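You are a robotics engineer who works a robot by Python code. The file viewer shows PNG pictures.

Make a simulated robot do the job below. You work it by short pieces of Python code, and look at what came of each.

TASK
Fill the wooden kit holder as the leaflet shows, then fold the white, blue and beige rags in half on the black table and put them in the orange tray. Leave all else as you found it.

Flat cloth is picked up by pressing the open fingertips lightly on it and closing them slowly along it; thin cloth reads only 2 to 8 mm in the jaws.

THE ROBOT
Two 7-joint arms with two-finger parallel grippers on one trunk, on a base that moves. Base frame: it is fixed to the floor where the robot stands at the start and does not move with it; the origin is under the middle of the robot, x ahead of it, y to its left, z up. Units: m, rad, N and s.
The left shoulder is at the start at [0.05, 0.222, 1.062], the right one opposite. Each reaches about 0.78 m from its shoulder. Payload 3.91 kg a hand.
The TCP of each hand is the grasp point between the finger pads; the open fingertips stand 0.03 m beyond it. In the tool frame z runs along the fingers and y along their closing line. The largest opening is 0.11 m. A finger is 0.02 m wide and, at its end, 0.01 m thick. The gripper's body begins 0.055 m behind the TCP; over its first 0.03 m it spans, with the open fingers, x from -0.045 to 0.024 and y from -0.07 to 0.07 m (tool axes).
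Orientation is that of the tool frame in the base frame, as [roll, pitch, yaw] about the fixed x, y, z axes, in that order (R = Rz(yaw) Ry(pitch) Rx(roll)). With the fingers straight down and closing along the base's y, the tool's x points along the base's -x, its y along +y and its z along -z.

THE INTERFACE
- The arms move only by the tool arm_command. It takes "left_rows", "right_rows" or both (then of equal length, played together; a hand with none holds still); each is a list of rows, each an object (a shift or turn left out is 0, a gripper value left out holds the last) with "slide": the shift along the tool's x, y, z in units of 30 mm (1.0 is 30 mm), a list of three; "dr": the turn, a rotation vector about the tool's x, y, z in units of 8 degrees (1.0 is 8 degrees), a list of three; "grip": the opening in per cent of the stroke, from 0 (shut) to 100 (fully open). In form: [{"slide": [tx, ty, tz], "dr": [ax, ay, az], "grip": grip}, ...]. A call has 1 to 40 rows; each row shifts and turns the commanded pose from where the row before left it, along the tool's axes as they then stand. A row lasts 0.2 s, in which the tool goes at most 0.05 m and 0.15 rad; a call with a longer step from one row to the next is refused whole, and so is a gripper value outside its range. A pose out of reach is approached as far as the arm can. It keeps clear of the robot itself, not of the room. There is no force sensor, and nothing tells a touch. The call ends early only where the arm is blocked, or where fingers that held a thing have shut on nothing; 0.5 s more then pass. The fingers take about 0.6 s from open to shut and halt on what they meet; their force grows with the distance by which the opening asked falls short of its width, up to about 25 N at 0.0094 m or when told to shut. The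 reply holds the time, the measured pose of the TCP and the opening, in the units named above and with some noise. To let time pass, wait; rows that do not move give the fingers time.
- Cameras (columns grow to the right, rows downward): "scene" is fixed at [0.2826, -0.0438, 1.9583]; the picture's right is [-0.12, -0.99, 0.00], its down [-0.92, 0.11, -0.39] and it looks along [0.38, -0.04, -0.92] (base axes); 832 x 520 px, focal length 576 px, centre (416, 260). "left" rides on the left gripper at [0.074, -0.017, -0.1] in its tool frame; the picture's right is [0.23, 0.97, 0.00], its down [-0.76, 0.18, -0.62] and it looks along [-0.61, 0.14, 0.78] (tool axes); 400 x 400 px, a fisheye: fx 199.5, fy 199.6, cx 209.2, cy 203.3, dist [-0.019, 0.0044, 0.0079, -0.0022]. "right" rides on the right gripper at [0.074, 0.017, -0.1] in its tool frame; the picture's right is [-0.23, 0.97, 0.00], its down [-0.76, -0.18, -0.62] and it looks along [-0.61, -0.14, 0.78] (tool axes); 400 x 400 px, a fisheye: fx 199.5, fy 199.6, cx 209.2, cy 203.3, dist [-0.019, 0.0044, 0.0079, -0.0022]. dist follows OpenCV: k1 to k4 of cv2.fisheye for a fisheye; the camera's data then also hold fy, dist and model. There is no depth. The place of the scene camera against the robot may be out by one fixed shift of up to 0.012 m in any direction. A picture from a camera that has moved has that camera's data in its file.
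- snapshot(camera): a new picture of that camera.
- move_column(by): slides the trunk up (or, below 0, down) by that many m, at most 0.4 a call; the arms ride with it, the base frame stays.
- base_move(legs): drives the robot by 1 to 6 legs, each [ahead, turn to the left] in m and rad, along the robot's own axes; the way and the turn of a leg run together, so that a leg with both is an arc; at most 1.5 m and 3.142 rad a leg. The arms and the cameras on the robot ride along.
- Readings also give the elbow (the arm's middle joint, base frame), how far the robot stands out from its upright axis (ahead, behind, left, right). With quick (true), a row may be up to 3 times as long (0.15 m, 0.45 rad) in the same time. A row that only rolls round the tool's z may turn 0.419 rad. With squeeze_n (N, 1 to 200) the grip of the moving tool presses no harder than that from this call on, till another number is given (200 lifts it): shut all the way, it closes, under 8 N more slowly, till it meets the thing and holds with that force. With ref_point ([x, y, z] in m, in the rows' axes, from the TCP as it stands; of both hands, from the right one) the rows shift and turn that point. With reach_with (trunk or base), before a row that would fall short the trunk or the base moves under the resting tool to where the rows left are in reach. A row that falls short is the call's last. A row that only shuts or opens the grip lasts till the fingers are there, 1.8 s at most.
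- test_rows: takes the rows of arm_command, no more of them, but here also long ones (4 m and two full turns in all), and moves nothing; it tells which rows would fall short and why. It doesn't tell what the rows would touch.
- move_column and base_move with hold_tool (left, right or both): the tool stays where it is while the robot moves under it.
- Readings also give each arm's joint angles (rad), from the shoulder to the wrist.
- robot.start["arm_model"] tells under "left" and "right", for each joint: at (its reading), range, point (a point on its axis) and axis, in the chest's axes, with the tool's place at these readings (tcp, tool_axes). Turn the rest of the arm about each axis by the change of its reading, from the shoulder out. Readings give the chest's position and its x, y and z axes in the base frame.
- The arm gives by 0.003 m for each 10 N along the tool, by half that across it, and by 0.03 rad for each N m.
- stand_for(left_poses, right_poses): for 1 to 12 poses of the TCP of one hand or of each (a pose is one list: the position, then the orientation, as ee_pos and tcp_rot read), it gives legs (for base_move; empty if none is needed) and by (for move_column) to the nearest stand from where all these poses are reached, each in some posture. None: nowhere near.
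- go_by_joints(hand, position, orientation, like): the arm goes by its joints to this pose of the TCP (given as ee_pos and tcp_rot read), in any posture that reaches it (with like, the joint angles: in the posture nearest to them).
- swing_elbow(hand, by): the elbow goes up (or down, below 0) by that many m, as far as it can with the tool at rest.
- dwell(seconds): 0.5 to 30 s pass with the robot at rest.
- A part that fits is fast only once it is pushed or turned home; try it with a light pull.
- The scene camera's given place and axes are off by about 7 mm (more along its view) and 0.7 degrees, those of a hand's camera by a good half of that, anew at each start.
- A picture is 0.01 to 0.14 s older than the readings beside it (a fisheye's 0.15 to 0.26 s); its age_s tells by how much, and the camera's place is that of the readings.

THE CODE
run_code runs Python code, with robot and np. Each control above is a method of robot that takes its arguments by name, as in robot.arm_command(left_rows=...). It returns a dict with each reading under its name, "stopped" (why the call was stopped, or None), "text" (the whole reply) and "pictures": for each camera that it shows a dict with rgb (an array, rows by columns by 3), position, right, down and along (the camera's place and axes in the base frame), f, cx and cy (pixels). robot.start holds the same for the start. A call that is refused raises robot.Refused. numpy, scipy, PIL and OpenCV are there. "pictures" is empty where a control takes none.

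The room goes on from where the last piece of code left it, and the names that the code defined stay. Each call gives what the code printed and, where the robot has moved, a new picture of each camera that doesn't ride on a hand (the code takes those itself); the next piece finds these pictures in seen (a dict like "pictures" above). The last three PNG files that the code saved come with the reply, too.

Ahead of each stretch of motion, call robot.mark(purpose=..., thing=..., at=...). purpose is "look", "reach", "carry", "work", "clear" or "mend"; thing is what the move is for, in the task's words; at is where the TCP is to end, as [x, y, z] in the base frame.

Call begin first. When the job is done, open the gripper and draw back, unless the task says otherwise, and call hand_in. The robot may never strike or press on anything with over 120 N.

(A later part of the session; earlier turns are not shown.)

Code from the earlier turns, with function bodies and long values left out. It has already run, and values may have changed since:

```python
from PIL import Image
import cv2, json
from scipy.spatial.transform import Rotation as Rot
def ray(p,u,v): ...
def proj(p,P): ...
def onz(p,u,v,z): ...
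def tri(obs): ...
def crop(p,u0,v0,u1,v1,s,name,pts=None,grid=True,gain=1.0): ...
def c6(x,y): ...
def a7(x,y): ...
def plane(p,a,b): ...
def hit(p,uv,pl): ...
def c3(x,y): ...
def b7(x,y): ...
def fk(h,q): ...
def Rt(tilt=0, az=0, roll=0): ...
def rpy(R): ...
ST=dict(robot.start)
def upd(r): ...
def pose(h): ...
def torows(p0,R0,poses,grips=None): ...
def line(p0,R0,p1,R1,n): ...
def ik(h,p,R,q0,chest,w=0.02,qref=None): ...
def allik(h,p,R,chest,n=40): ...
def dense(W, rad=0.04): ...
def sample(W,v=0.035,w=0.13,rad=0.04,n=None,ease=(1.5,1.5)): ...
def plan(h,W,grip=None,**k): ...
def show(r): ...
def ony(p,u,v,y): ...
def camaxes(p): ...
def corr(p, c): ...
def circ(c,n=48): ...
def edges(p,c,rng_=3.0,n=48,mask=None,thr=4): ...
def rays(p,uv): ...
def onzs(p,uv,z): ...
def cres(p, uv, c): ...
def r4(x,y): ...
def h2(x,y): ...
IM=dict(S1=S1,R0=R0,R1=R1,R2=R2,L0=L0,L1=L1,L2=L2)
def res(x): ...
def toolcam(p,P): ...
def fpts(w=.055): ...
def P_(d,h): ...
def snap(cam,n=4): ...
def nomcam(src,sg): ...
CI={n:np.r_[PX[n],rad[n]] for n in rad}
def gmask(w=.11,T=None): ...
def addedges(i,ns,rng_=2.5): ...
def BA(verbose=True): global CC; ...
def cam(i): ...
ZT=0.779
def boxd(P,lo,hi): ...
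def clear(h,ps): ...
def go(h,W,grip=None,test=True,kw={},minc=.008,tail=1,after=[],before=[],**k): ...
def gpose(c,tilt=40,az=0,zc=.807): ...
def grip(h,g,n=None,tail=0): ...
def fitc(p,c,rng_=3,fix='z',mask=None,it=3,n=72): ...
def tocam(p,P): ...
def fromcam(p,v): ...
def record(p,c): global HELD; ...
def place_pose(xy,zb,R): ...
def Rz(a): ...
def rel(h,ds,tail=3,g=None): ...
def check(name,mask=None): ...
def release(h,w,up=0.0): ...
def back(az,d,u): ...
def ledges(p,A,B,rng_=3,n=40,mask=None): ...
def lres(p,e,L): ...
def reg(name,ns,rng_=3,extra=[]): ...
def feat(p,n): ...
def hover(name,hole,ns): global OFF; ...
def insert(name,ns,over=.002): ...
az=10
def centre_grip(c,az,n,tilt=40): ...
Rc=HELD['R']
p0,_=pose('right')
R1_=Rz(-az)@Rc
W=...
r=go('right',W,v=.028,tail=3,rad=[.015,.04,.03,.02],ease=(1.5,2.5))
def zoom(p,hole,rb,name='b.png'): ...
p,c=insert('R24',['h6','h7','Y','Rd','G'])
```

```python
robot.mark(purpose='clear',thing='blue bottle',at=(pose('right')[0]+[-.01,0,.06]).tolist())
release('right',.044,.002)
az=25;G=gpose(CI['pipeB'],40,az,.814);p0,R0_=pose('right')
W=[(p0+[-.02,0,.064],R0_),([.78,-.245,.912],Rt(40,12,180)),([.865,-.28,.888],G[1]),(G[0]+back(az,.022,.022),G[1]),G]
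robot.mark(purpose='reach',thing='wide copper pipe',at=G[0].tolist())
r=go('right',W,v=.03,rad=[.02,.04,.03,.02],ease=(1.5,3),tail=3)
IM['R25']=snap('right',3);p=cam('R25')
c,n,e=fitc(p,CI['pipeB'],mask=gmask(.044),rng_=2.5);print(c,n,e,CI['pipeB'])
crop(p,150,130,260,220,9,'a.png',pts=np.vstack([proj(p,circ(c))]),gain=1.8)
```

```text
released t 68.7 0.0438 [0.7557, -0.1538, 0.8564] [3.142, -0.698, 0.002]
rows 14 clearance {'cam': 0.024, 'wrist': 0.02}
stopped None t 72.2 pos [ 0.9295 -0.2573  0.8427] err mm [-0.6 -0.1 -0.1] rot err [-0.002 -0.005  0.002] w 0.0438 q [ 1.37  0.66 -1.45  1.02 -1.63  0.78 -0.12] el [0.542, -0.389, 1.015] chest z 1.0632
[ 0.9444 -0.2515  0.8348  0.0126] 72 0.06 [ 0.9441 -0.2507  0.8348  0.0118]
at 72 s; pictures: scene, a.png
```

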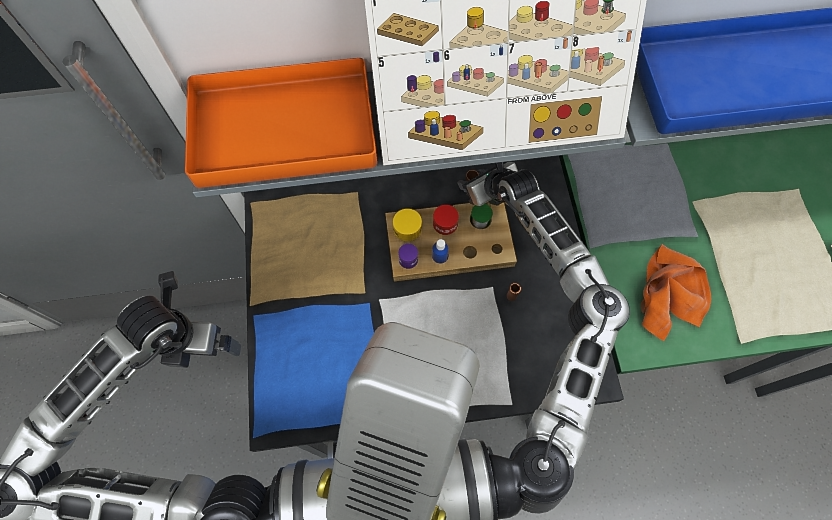

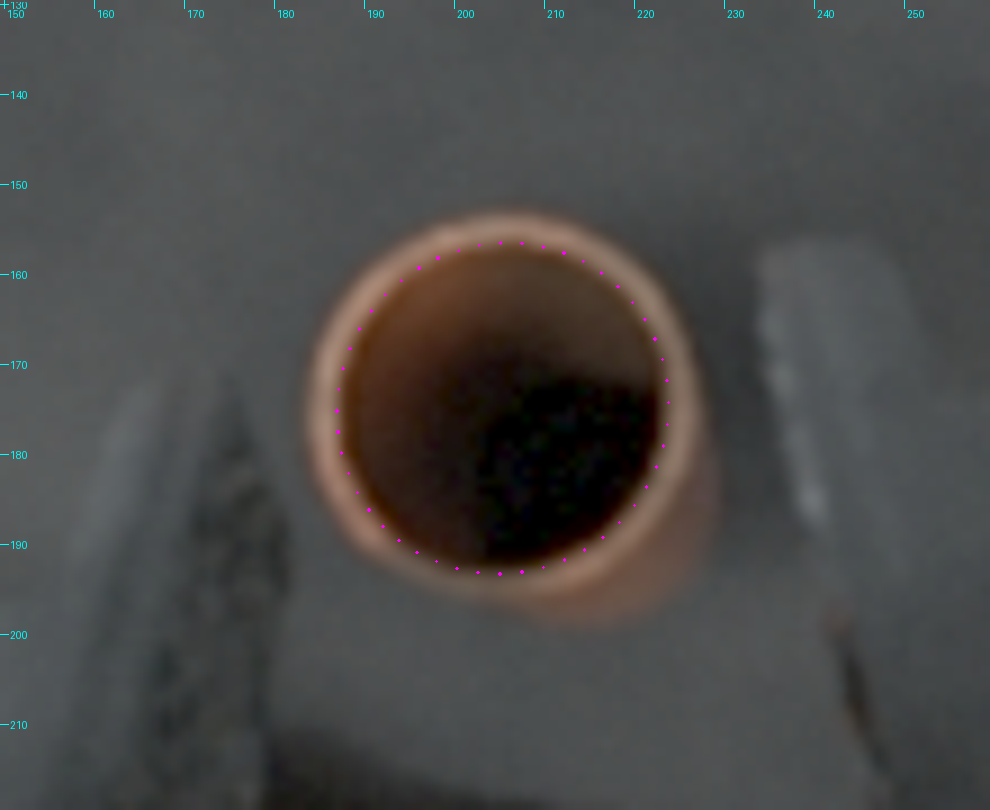

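```python
centre_grip(c,az,10)
IM['R26']=snap('right',4);p=cam('R26')
c,n,e=fitc(p,c,mask=gmask(.11),rng_=2);print(c,n,e);record(p,c);HELD['rng']=2
crop(p,150,130,260,220,7,'c.png',pts=np.vstack([proj(p,circ(c)),proj(p,circ([c[0],c[1],ZT,.014]))]),gain=1.8)
Rc=HELD['R'];p0,_=pose('right');R1_=Rz(-az)@Rc
tg=CI['h6'][:2]+[.0002,0]
W=[(p0+[-.002,-.002,.026],Rc),place_pose((.89,-.31),.826,Rc),place_pose((.80,-.31),.84,Rz(-az/2)@Rc),place_pose(tg,.838,R1_),place_pose(tg,.811,R1_)]
robot.mark(purpose='carry',thing='wide copper pipe',at=place_pose(CI['h6'],.79,R1_)[0].tolist())
assert .025<ST['right_width']<.031
r=go('right',W,v=.028,tail=3,rad=[.015,.04,.04,.02],ease=(1.5,2.5))
if r:
    p=hover('R27','h6',['h7','Y','Rd','G','right']);zoom(p,'h6',.014)
```

```text
grip None 73.6 0.027 [ 0.9135 -0.6803  0.    ]
[ 0.9438 -0.2505  0.8348  0.0126] 69 0.05
rows 13 clearance {'cam': 0.029, 'wrist': 0.014}
stopped None t 76.9 pos [ 0.7556 -0.2192  0.8753] err mm [0.5 0.9 0.4] rot err [ 0.003 -0.001 -0.003] w 0.027 q [ 1.42  1.   -1.54  2.06 -2.34  1.22  1.21] el [0.476, -0.461, 1.036] chest z 1.0635
reg R27 [ 0.2  0.3 -0.9] [-0.0023  0.0031 -0.0055] {'h7': 48, 'Y': 48, 'Rd': 47, 'G': 44, 'right': 40} 0.22
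slip mm [-0.3 -0.3  1.5] 51 0.08 bottom [ 0.7712 -0.219   0.8105] axis [ 0.0079  0.043  55.8013] OFF mm [ -0.4  -0.9 -20.5]
at 77 s; pictures: scene, c.png, a.png, b.png
```

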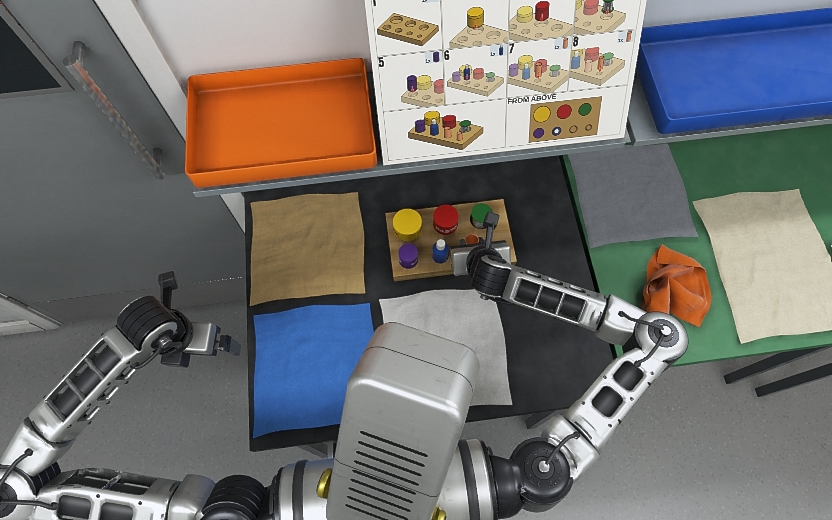

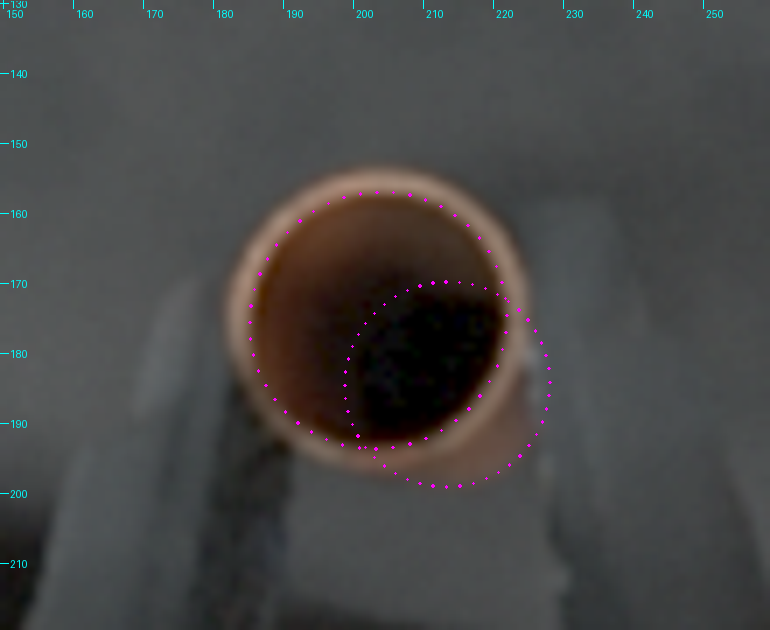

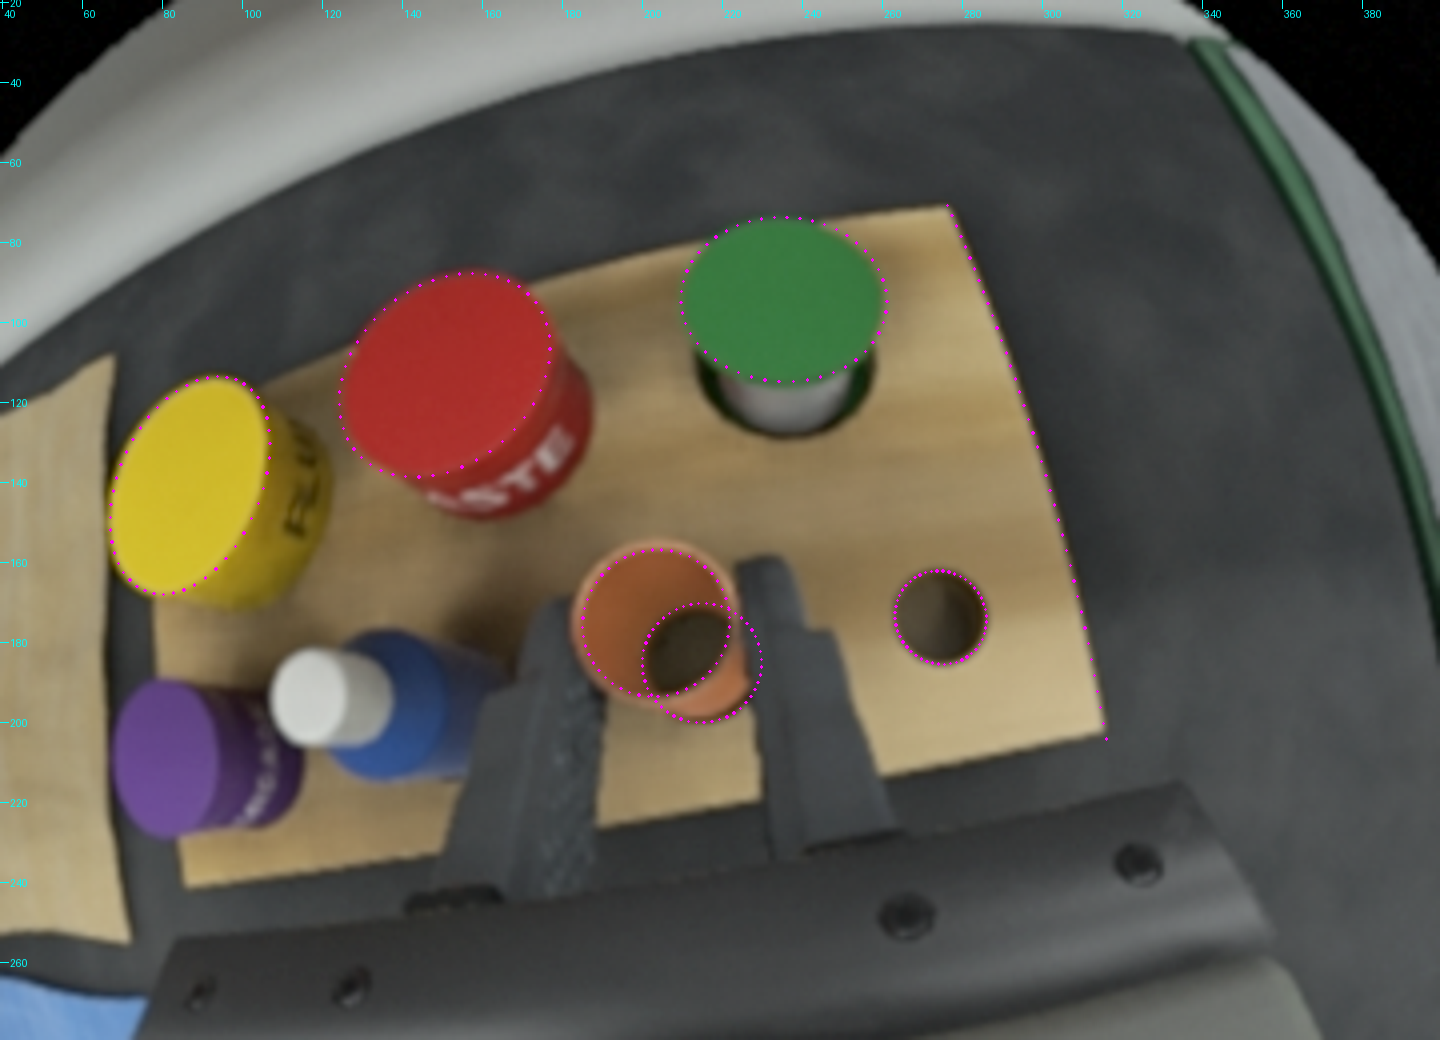

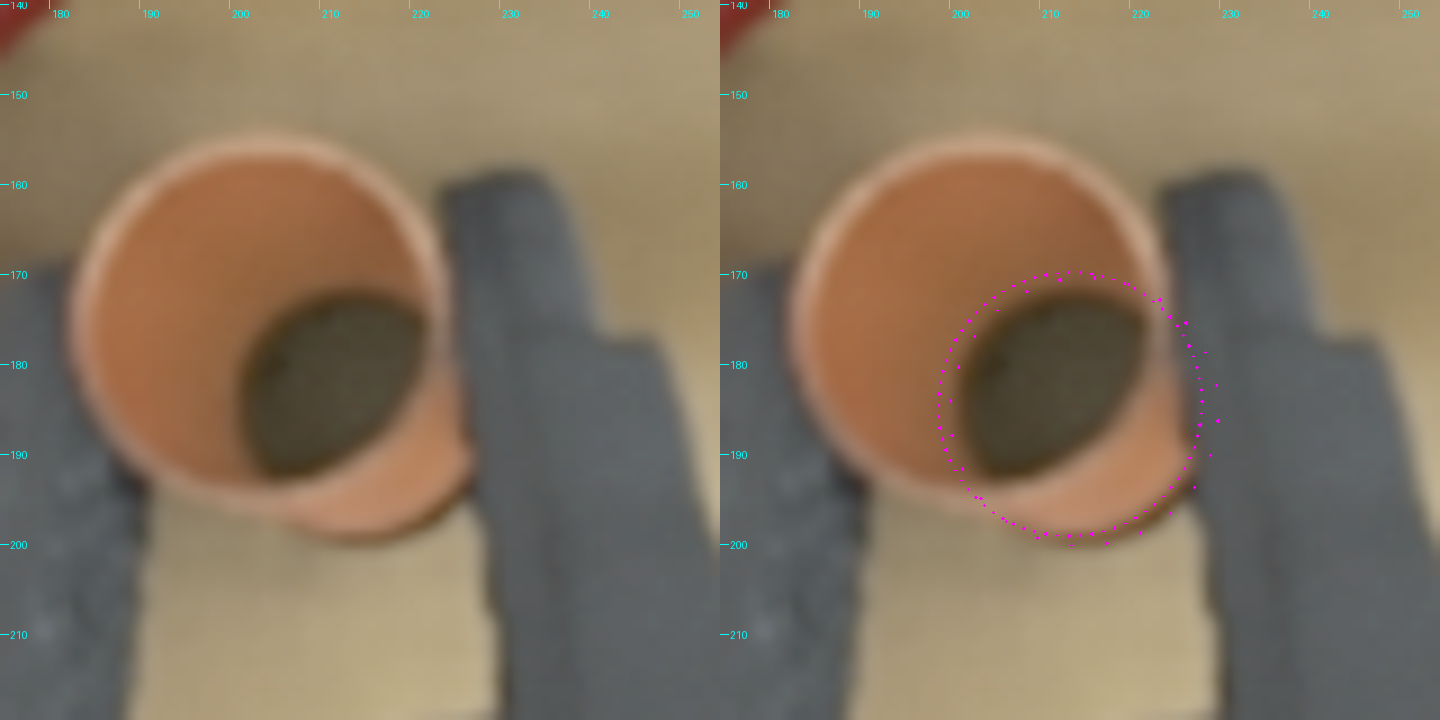

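```python
OFF[:2]=[-.0006,-.0006]
p,c=insert('R28',['h7','Y','Rd','G'])
```

```text
stopped None t 78.6 moved mm [ -0.5  -0.9 -20.6] asked [ -0.6  -0.6 -22.5] rot [3.138, -0.707, -0.003] w 0.027
reg R28 [ 0.   1.4 -0.8] [-0.0001  0.0069  0.0043] {'h7': 48, 'Y': 48, 'Rd': 48, 'G': 43} 0.28
slip mm [-0.1 -0.1  0.8] 56 0.07 bottom [ 0.7709 -0.2197  0.7902] top [ 0.7707 -0.2196  0.8468  0.0126]
at 79 s; pictures: scene, a.png
```

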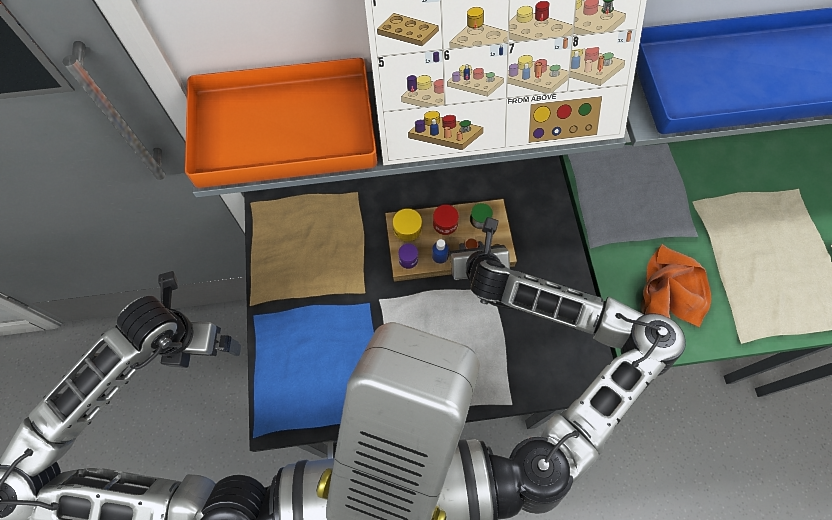

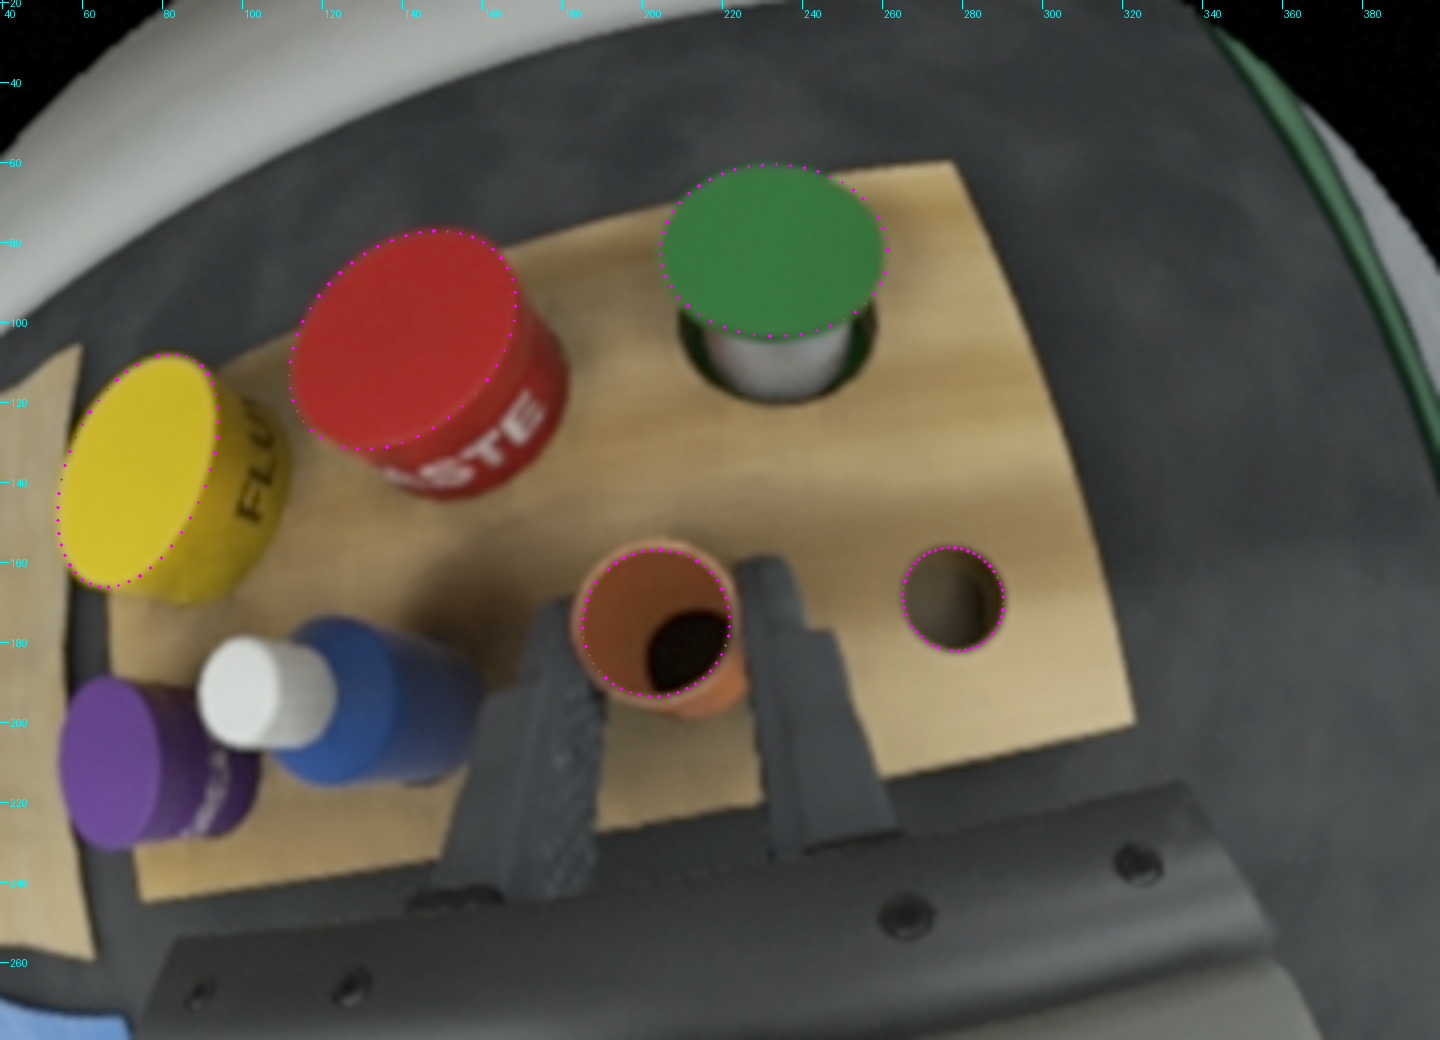

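```python
CI['B']=np.r_[c[:2],.846,.0126]
robot.mark(purpose='clear',thing='wide copper pipe',at=(pose('right')[0]+[-.03,0,.035]).tolist())
release('right',.039,.002)
az=0;G=gpose(CI['pipeS'],40,az,.804);p0,R0_=pose('right')
W=[(p0+[-.035,0,.035],R0_),(G[0]+back(az,.012,.05),G[1]),G]
robot.mark(purpose='reach',thing='narrow copper pipe',at=G[0].tolist())
r=go('right',W,v=.03,rad=[.02,.025],ease=(1.5,3),tail=3)
IM['R29']=snap('right',3);p=cam('R29')
c,n,e=fitc(p,np.r_[CI['pipeS'][:3],.0092],mask=gmask(.039),rng_=2);print(c,n,e,CI['pipeS'])
assert r and np.linalg.norm(c[:2]-CI['pipeS'][:2])<.003
centre_grip(c,az,10)
IM['R30']=snap('right',4);p=cam('R30')
c,n,e=fitc(p,c,mask=gmask(.11),rng_=2);print(c,n,e);record(p,c);HELD['rng']=2
crop(p,150,130,260,220,7,'c.png',pts=np.vstack([proj(p,circ(c)),proj(p,circ([c[0],c[1],ZT,.011]))]),gain=1.8)
Rc=HELD['R'];p0,_=pose('right');tg=CI['h7'][:2]
W=[(p0+[0,0,.047],Rc),place_pose(tg,.826,Rc),place_pose(tg,.811,Rc)]
robot.mark(purpose='carry',thing='narrow copper pipe',at=place_pose(CI['h7'],.79,Rc)[0].tolist())
assert .019<ST['right_width']<.025
r=go('right',W,v=.028,tail=3,rad=[.02,.015],ease=(1.5,2.5))
if r:
    p=hover('R31','h7',['Rd','G','right','B']);zoom(p,'h7',.011)
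```

```text
released t 79.3 0.0389 [0.7552, -0.2201, 0.8546] [3.14, -0.698, -0.004]
rows 9 clearance {'cam': 0.085, 'wrist': 0.141}
stopped None t 81.8 pos [ 0.6535 -0.2986  0.8328] err mm [-0.1 -1.   0. ] rot err [-0.001 -0.004  0.004] w 0.0389 q [ 1.3   1.46 -1.64  2.37 -2.51  1.01  1.21] el [0.352, -0.515, 1.045] chest z 1.0606
[ 0.669  -0.2978  0.8252  0.0094] 72 0.05 [ 0.669  -0.2976  0.8252  0.0084]
grip None 83.4 0.0209 [0.0854 0.8499 0.    ]
[ 0.669  -0.2974  0.8252  0.0094] 72 0.05
rows 8 clearance {'cam': 0.073, 'wrist': 0.131}
stopped None t 85.7 pos [ 0.7561 -0.2802  0.8648] err mm [ 0.1  0.  -0.4] rot err [0. 0. 0.] w 0.0209 q [ 1.42  1.16 -1.57  2.03 -2.29  1.06  1.06] el [0.434, -0.487, 1.04] chest z 1.0601
reg R31 [ 0.4  0.  -0.9] [-0.0002  0.     -0.0009] {'Rd': 48, 'G': 44, 'right': 30, 'B': 48} 0.15
slip mm [-0.5 -0.4  2.2] 52 0.12 bottom [ 0.7718 -0.2797  0.8097] axis [ 0.004   0.007  46.2238] OFF mm [ -0.5  -0.2 -19.7]
at 86 s; pictures: scene, c.png, a.png, b.png
```

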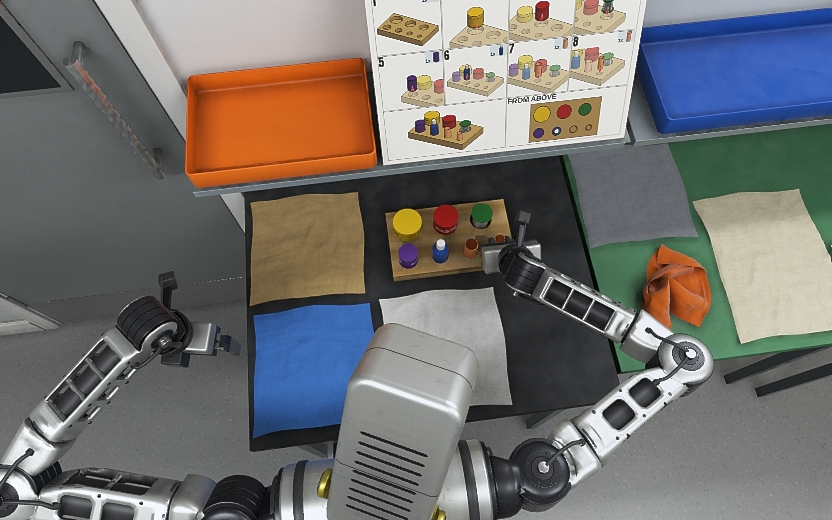

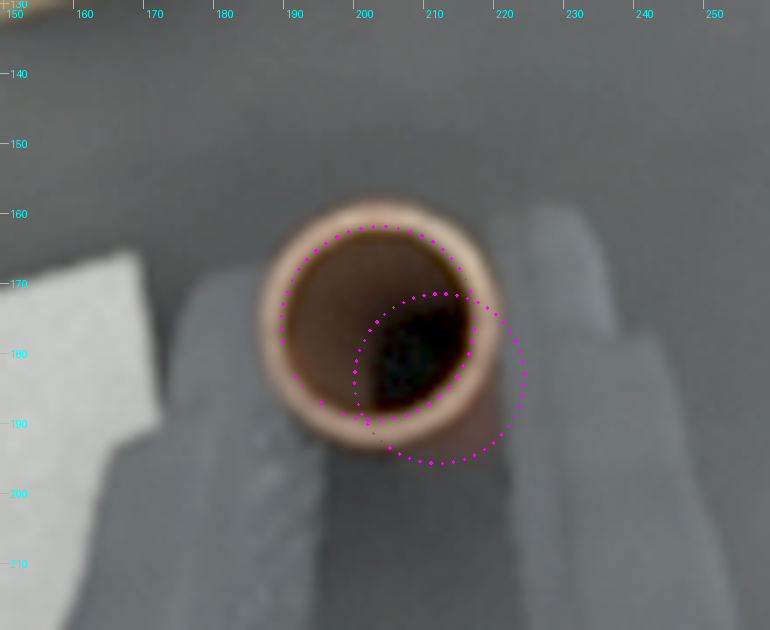

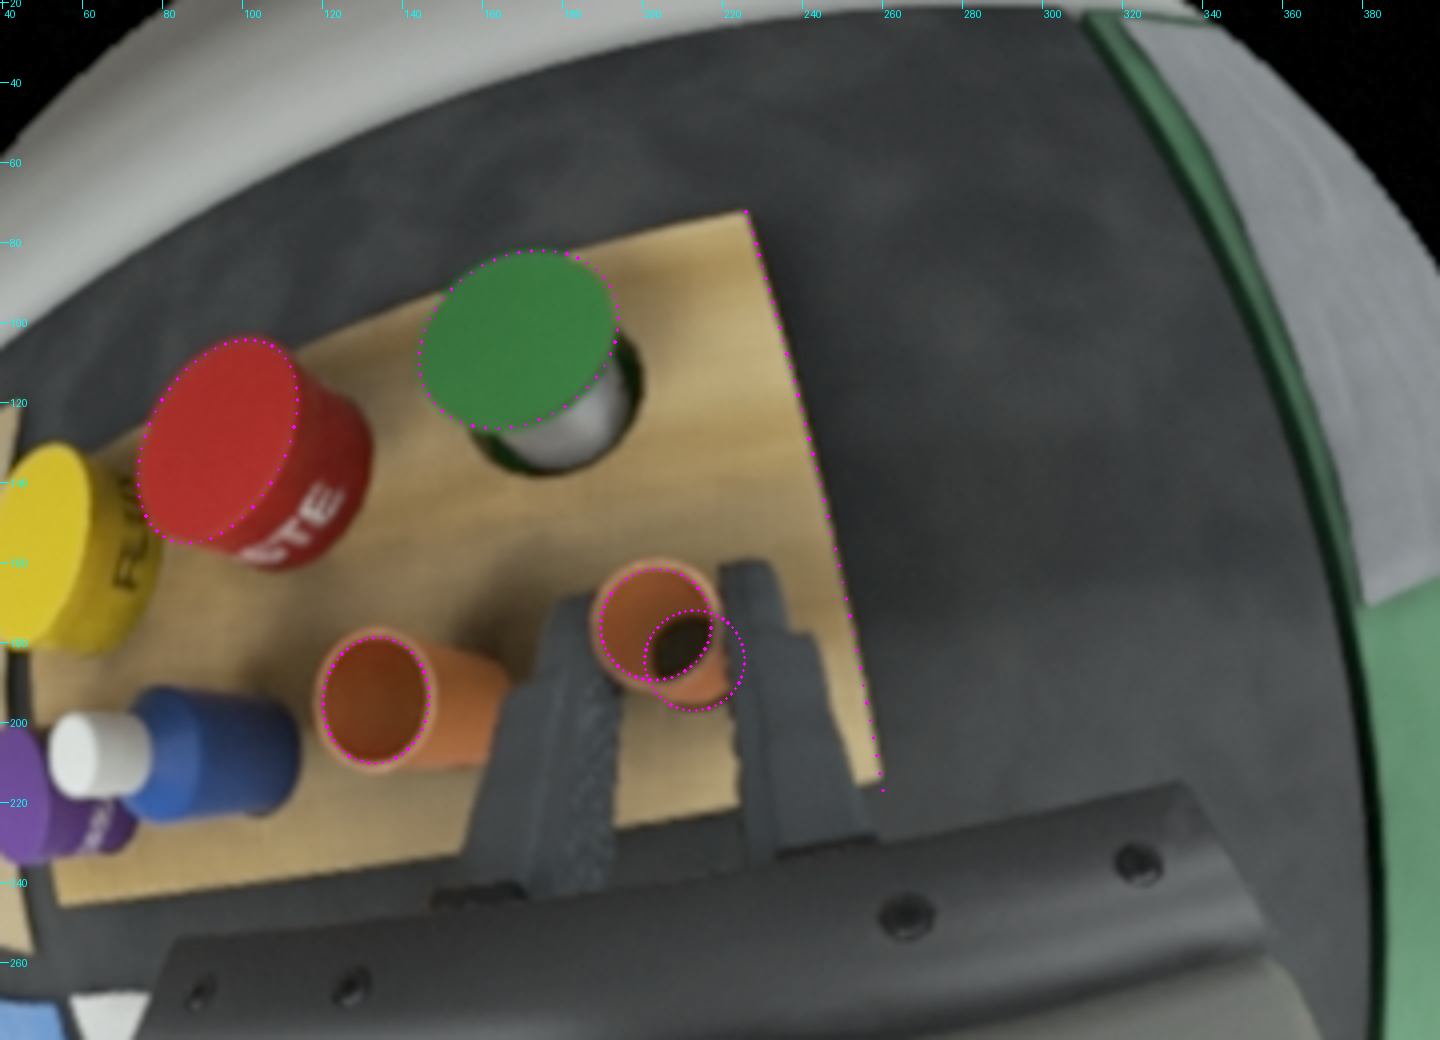

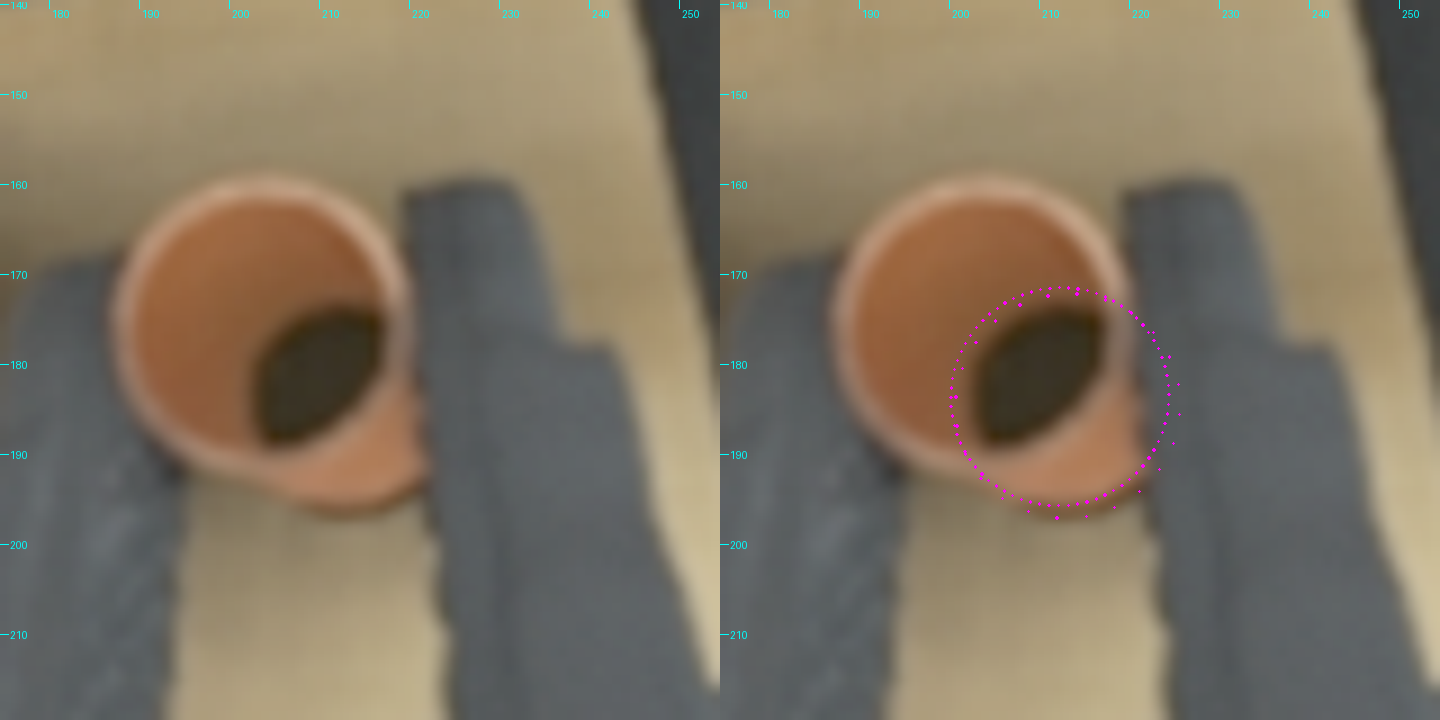

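```python
OFF[:2]=[-.0006,0.]
p,c=insert('R32',['Rd','G','right','B'])
```

```text
stopped None t 87.4 moved mm [ -0.6   0.  -19.8] asked [ -0.6   0.  -21.7] rot [-3.142, -0.705, 0.005] w 0.0212
reg R32 [ 0.2  0.3 -0.9] [-0.      0.0001 -0.0005] {'Rd': 47, 'G': 42, 'right': 32, 'B': 48} 0.14
slip mm [-0.3 -0.3  1.5] 57 0.08 bottom [ 0.7713 -0.2795  0.7899] top [ 0.7708 -0.2798  0.8376  0.0094]
at 87 s; pictures: scene, a.png
```

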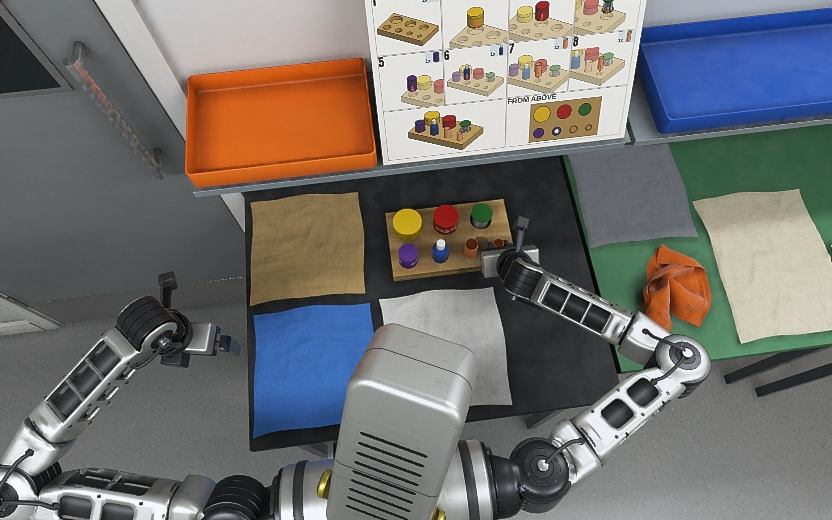

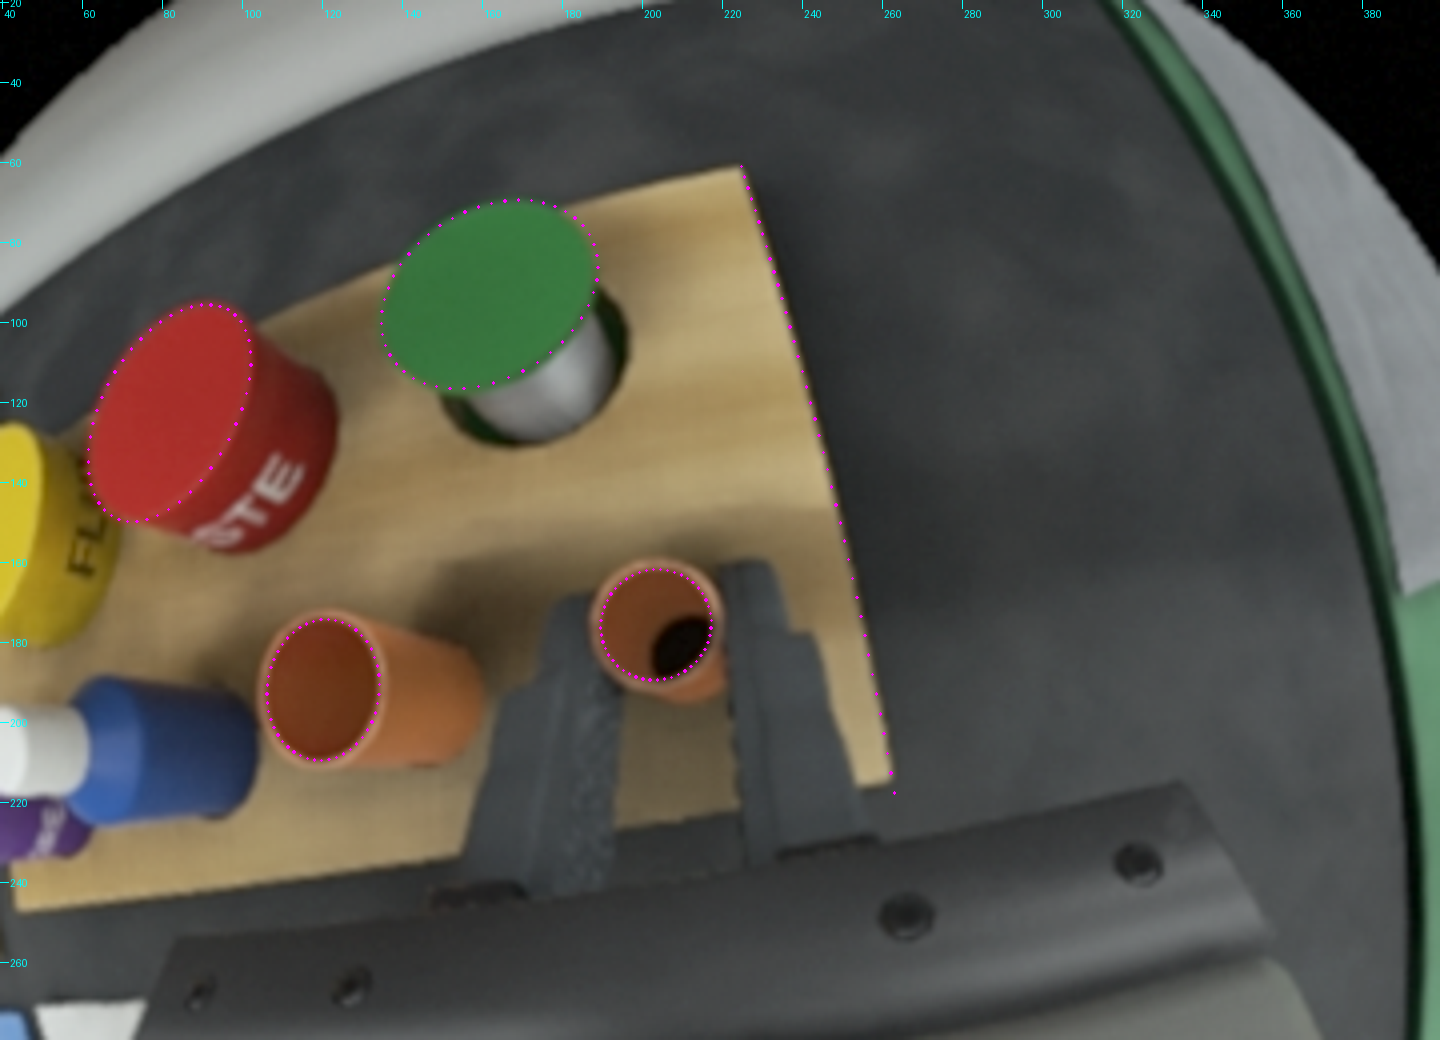

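```python
s1=cam('S1');ZR=.7805
def outline(p,seed,z,tol=38):
    img=cv2.GaussianBlur(p['rgb'],(3,3),0).astype(float);lab=img/(img.sum(2,keepdims=True)+1e-6);c0=lab[seed[1],seed[0]];b0=img[seed[1],seed[0]].sum()
    m=((np.linalg.norm(lab-c0,axis=2)<.06)&(img.sum(2)>.66*b0)).astype(np.uint8)
    n,l=cv2.connectedComponents(m);m=(l==l[seed[1],seed[0]]).astype(np.uint8)
    cn=max(cv2.findContours(m,cv2.RETR_EXTERNAL,cv2.CHAIN_APPROX_NONE)[0],key=len)[:,0].astype(float);return onzs(p,cn,z)[:,:2]
RAG={}
for n,sd in(('white',(445,350)),('blue',(315,365)),('beige',(305,250))):
    o=outline(s1,sd,ZR);RAG[n]=o;cs=[o[np.argmax(o@np.array(d))] for d in((-1,1),(-1,-1),(1,-1),(1,1))]
    print(n,'NL,NR,FR,FL',np.round(cs,3).tolist())
    yc=np.mean(cs,0)[1]
    for y in(yc+.1,yc,yc-.1): k=o[abs(o[:,1]-y)<.004,0];print('  y',round(y,3),'x',k.min().round(3),k.max().round(3))
print('table',[onz(s1,*q,ZT).round(3) for q in[(623,399.5),(249.5,450.5),(245,193)]])
print('leaflet BL',onz(s1,*c3(640,494),1.112),'edge up',[onz(s1,*c3(587,0),z).round(3) for z in(1.3,1.35,1.4)],'right up',[onz(s1,*c3(1431,0),z).round(3) for z in(1.3,1.35,1.4)],onz(s1,*c3(1364,412),1.112))
for z in(1.15,1.165): print('rim',[onz(s1,*c3(*q),z).round(3) for q in [(47,520),(617,458),(585,173),(55,228)]])
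print('floor',[onz(s1,*c3(*q),1.114).round(3) for q in [(78,563),(620,500),(580,223),(82,277)]])
def Rv(t=0,side=90,lat=0): return Rot.from_euler('y',-t,degrees=True).as_matrix()@Rot.from_euler('x',lat,degrees=True).as_matrix()@Rz(side)@Rt(0,0,180)
ch=np.array([.25,0,1.19])
for h,PS in(('left',[([.465,-.033,.81],0),([.68,-.033,.81],0),([.465,.235,.81],0),([.735,.24,.81],0),([.7,.215,1.33],40),([.93,.215,1.17],48)]),('right',[([.465,-.233,.81],0),([.68,-.233,.81],0),([.465,.035,.81],0),([.735,.04,.81],0),([.7,.02,1.33],40),([.93,.02,1.17],48)])):
    for P,t in PS:
        print(h,P)
        for m,q,e in allik(h,P,Rv(t),ch,14)[:3]: print('   ',round(m,2),q.round(2),e.round(2))
```

```text
white NL,NR,FR,FL [[0.444, -0.007], [0.441, -0.253], [0.692, -0.259], [0.695, -0.012]]
  y -0.033 x 0.447 0.694
  y -0.133 x 0.447 0.701
  y -0.233 x 0.443 0.693
blue NL,NR,FR,FL [[0.442, 0.26], [0.441, 0.017], [0.687, 0.013], [0.688, 0.257]]
  y 0.237 x 0.445 0.692
  y 0.137 x 0.446 0.699
  y 0.037 x 0.441 0.69
beige NL,NR,FR,FL [[0.716, 0.265], [0.713, 0.019], [0.964, 0.016], [0.967, 0.257]]
  y 0.239 x 0.719 0.968
  y 0.139 x 0.72 0.972
  y 0.039 x 0.715 0.964
table [array([ 0.422, -0.48 ,  0.779]), array([0.416, 0.27 , 0.779]), array([0.994, 0.274, 0.779])]
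leaflet BL [ 0.822  -0.0514  1.112 ] edge up [array([ 0.999, -0.052,  1.3  ]), array([ 0.945, -0.052,  1.35 ]), array([ 0.891, -0.051,  1.4  ])] right up [array([ 0.946, -0.48 ,  1.3  ]), array([ 0.896, -0.447,  1.35 ]), array([ 0.846, -0.414,  1.4  ])] [ 0.8253 -0.4767  1.112 ]
rim [array([0.821, 0.27 , 1.15 ]), array([ 0.823, -0.041,  1.15 ]), array([ 1.024, -0.041,  1.15 ]), array([1.022, 0.272, 1.15 ])]
rim [array([0.812, 0.265, 1.165]), array([ 0.813, -0.041,  1.165]), array([ 1.01 , -0.041,  1.165]), array([1.008, 0.266, 1.165])]
floor [array([0.815, 0.266, 1.114]), array([ 0.818, -0.04 ,  1.114]), array([ 1.018, -0.034,  1.114]), array([1.015, 0.269, 1.114])]
left [0.465, -0.033, 0.81]
    0.46 [ 0.97  0.14 -1.79  1.96  0.91 -1.55  0.33] [0.54 0.24 1.02]
    0.4 [ 0.9   0.15 -1.73  1.96  0.86 -1.6   0.29] [0.53 0.25 1.  ]
    0.11 [ 0.44  0.14 -1.34  1.96  0.49 -1.9  -0.09] [0.43 0.24 0.92]
left [0.68, -0.033, 0.81]
    0.48 [ 1.19  0.08 -1.69  1.27  1.24 -1.32 -0.32] [0.58 0.23 1.08]
    0.48 [ 1.01  0.07 -1.43  1.27  1.01 -1.49 -0.4 ] [0.55 0.22 1.03]
    0.47 [ 0.99  0.07 -1.39  1.27  0.98 -1.51 -0.41] [0.55 0.22 1.03]
left [0.465, 0.235, 0.81]
    0.12 [ 0.35  1.18 -1.17  2.39  0.73 -1.37 -0.37] [0.35 0.49 1.07]
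    0.12 [ 0.23  1.16 -1.04  2.39  0.72 -1.41 -0.41] [0.34 0.49 1.06]
    0.12 [-0.37  0.65 -0.26  2.39 -2.67  1.77  2.21] [0.23 0.4  0.96]
left [0.735, 0.24, 0.81]
    0.59 [ 1.41  0.68 -1.97  1.39  1.53 -1.05 -0.82] [0.54 0.4  1.14]
    0.54 [ 0.87  0.67 -1.11  1.39 -2.09  1.47  2.2 ] [0.49 0.39 1.04]
    0.39 [ 0.69  0.56 -0.78  1.39  0.83 -1.62 -1.06] [0.48 0.37 1.  ]
left [0.7, 0.215, 1.33]
    0.36 [ 2.35  0.86 -1.54  1.79  1.64 -1.65 -0.64] [0.45 0.43 1.34]
    0.31 [ 2.28  0.85 -1.45  1.79 -1.54  1.69  2.51] [0.46 0.43 1.33]
    0.26 [-0.56  2.31  1.29  1.79  1.77 -1.49 -0.66] [0.42 0.43 1.37]
left [0.93, 0.215, 1.17]
    0.89 [ 1.85  0.59 -1.68  1.24  1.23 -1.04 -0.8 ] [0.55 0.37 1.26]
    0.75 [ 1.57  0.56 -1.18  1.24  0.94 -1.26 -0.93] [0.56 0.36 1.2 ]
    0.71 [ 1.51  0.53 -1.07  1.24  0.87 -1.3  -0.97] [0.57 0.36 1.18]
right [0.465, -0.233, 0.81]
    0.12 [ 0.17  1.13 -0.97  2.39  0.71 -1.44  2.71] [ 0.33 -0.48  1.05]
    0.12 [-0.37  0.63 -0.26  2.39  0.46 -1.78  2.2 ] [ 0.23 -0.39  0.96]
    0.12 [ 0.66  1.2  -1.51  2.39 -2.39  1.3  -0.27] [ 0.38 -0.49  1.09]
right [0.68, -0.233, 0.81]
    0.8 [ 1.19  0.83 -1.69  1.66 -1.88  1.21 -0.67] [ 0.5  -0.43  1.11]
    0.7 [ 1.04  0.84 -1.48  1.66 -1.96  1.3  -0.71] [ 0.49 -0.43  1.08]
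    0.64 [ 0.94  0.83 -1.34  1.66 -2.01  1.37 -0.74] [ 0.48 -0.43  1.07]
right [0.465, 0.035, 0.81]
    0.17 [ 0.95  0.14 -1.77  1.96  0.89 -1.57 -2.83] [ 0.54 -0.24  1.01]
    0.06 [ 0.34  0.1  -1.25  1.96 -2.76  1.95 -0.19] [ 0.41 -0.23  0.91]
    0.02 [-0.36 -0.38 -0.72  1.96  2.6   1.87 -1.11] [ 0.22 -0.1   0.93]
right [0.735, 0.04, 0.81]
    0.35 [ 1.13 -0.05 -1.51  0.92  1.16 -1.37  2.57] [ 0.57 -0.19  1.06]
    0.35 [ 1.21 -0.05 -1.66  0.92  1.32 -1.3   2.6 ] [ 0.58 -0.19  1.08]
    0.35 [ 1.09 -0.06 -1.44  0.92 -2.04  1.4  -0.58] [ 0.56 -0.19  1.06]
right [0.7, 0.02, 1.33]
    0.15 [ 2.31  0.16 -1.49  1.44  1.6  -1.66  2.86] [ 0.52 -0.25  1.39]
    0.15 [ 2.3   0.16 -1.48  1.44  1.59 -1.67  2.86] [ 0.52 -0.25  1.39]
    0.02 [ 2.    0.07 -1.08  1.44  1.21 -1.99  2.8 ] [ 0.57 -0.22  1.32]
right [0.93, 0.02, 1.17]
    0.02 [ 1.37 -0.38 -0.26  0.79 -0.18 -1.41  2.02] [ 0.57 -0.11  1.15]
    0.02 [ 1.37 -0.38 -0.26  0.79 -0.18 -1.41  2.02] [ 0.57 -0.11  1.15]
    0.02 [ 1.47 -0.2  -0.75  0.79 -2.84  1.4  -0.9 ] [ 0.59 -0.15  1.18]
at 87 s; pictures: none, as the robot has not moved
```

```python
for dz in(.10,.13,.16):
    p0,R0_=pose('right');off=np.array([0,0,dz])
    cyc={'white':[([.6,-.235,.95],Rv(10,50)),([.46,-.233,.81],Rv()),([.56,-.233,.92],Rv()),([.69,-.233,.81],Rv()),([.66,-.2,1.0],Rv(5)),([.70,.02,1.33],Rv(40)),([.95,.02,1.17],Rv(48))],
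         'blue':[([.6,-.1,.95],Rv(10,50)),([.46,.037,.81],Rv()),([.56,.037,.92],Rv()),([.735,.037,.81],Rv()),([.66,.03,1.0],Rv(5)),([.70,.02,1.33],Rv(40)),([.95,.02,1.17],Rv(48)),([.68,.02,1.25],Rv(35)),([.46,.037,.85],Rv())]}
    for k,W in cyc.items():
        ps=[(p0,R0_)]
        for P,R in W: ps+=line(*ps[-1],np.array(P)-off,R,4)
        t=robot.test_rows(right_rows=torows(p0,R0_,ps[1:]));print(dz,k,t['text'][:400])
```

```text
0.1 white every row is in reach
0.1 blue every row is in reach
0.13 white every row is in reach
0.13 blue every row is in reach
0.16 white every row is in reach
0.16 blue every row is in reach
at 87 s; pictures: scene
```

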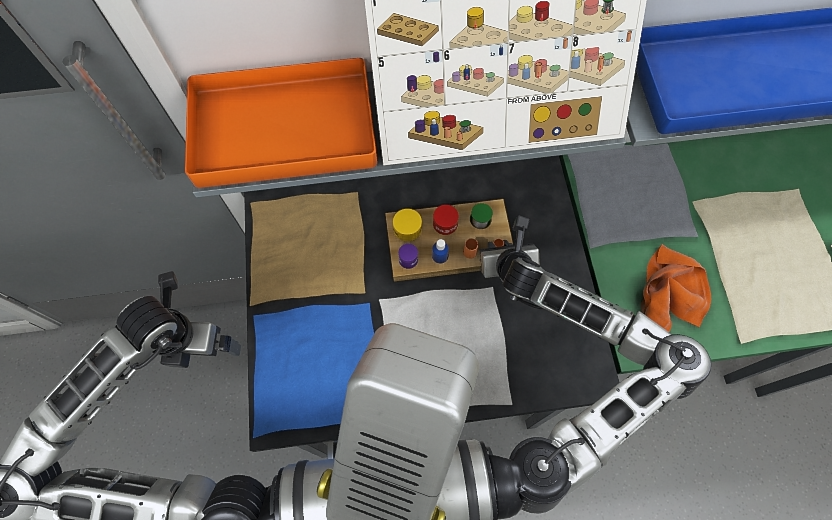

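```python
p0,R0_=pose('left')
for P in([.46,-.033,.81],[.69,-.033,.81],[.46,.237,.81]):
    t=robot.test_rows(left_rows=torows(p0,R0_,line(p0,R0_,np.array(P)-[0,0,.12],Rv(),4)));print(t['text'][:300])
ch=np.array([.25,0,1.181]);qa=np.array(ST['left_joint angles'])
for P in([.50,-.02,.93],[.52,.05,.95]):
    qb,e,a,pp=ik('left',np.array(P),Rv(),[1.3,.2,-1.8,1.96,1.1,-1.45,.3],ch,w=.003);print(P,qb,e,a,pp[3])
    for t in np.linspace(0,1,9):
        x,R,pp=fk('left',qa+(qb-qa)*t);print('   ',(x+ch).round(2),(x+ch+R@[.08,-.017,-.11]).round(2),(pp[5]+ch).round(2))
```

```text
left hand would fall short: row 4 (row 4: the arm would meet the robot's body; short by 0.022 m and 0.087 rad; the last pose is in reach with the trunk moved by -0.05 m; with reach_with the robot looks for a place from which the rows are in reach)
every row is in reach
left hand would fall short: row 3, 4 (row 3: joint 4 at its end (1 is at the shoulder); short by 0.085 m and 0.436 rad; another posture of the arm reaches the last pose; with reach_with the robot looks for a place from which the rows are in reach)
[0.5, -0.02, 0.93] [ 1.3804  0.1734 -1.6512  2.1248  1.3517 -1.5743  0.3881] 1.4858639981507852e-07 4.3768361326184643e-07 [0.5909 0.2539 1.1233]
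    [0.58 0.3  1.12] [0.65 0.3  1.24] [0.56 0.3  1.31]
    [0.57 0.17 1.12] [0.66 0.21 1.22] [0.58 0.26 1.29]
    [0.56 0.07 1.16] [0.66 0.14 1.21] [0.6  0.22 1.27]
    [ 0.57 -0.01  1.19] [0.67 0.09 1.19] [0.6  0.17 1.24]
    [ 0.61 -0.06  1.2 ] [0.67 0.06 1.15] [0.6  0.13 1.21]
    [ 0.65 -0.09  1.15] [0.65 0.04 1.1 ] [0.58 0.09 1.18]
    [ 0.64 -0.09  1.06] [0.6  0.04 1.05] [0.56 0.05 1.16]
    [ 0.58 -0.07  0.97] [0.54 0.05 1.03] [0.54 0.01 1.14]
    [ 0.5  -0.02  0.93] [0.48 0.06 1.04] [ 0.5  -0.02  1.12]
[0.52, 0.05, 0.95] [ 1.4485  0.4489 -1.626   2.2743  1.4166 -1.5599  0.2588] 2.3868620363803283e-07 5.55576358394328e-07 [0.5746 0.3333 1.1462]
    [0.58 0.3  1.12] [0.65 0.3  1.24] [0.56 0.3  1.31]
    [0.57 0.18 1.12] [0.65 0.22 1.22] [0.58 0.27 1.29]
    [0.55 0.08 1.16] [0.65 0.16 1.22] [0.58 0.23 1.27]
    [0.57 0.01 1.21] [0.66 0.12 1.21] [0.59 0.2  1.25]
    [ 0.61 -0.02  1.22] [0.66 0.1  1.17] [0.58 0.17 1.22]
    [ 0.65 -0.04  1.17] [0.65 0.09 1.12] [0.58 0.13 1.2 ]
    [ 0.65 -0.03  1.08] [0.61 0.09 1.07] [0.56 0.1  1.18]
    [ 0.6  -0.01  0.99] [0.55 0.11 1.05] [0.54 0.08 1.16]
    [0.52 0.05 0.95] [0.5  0.13 1.06] [0.52 0.05 1.14]
at 87 s; pictures: scene
```

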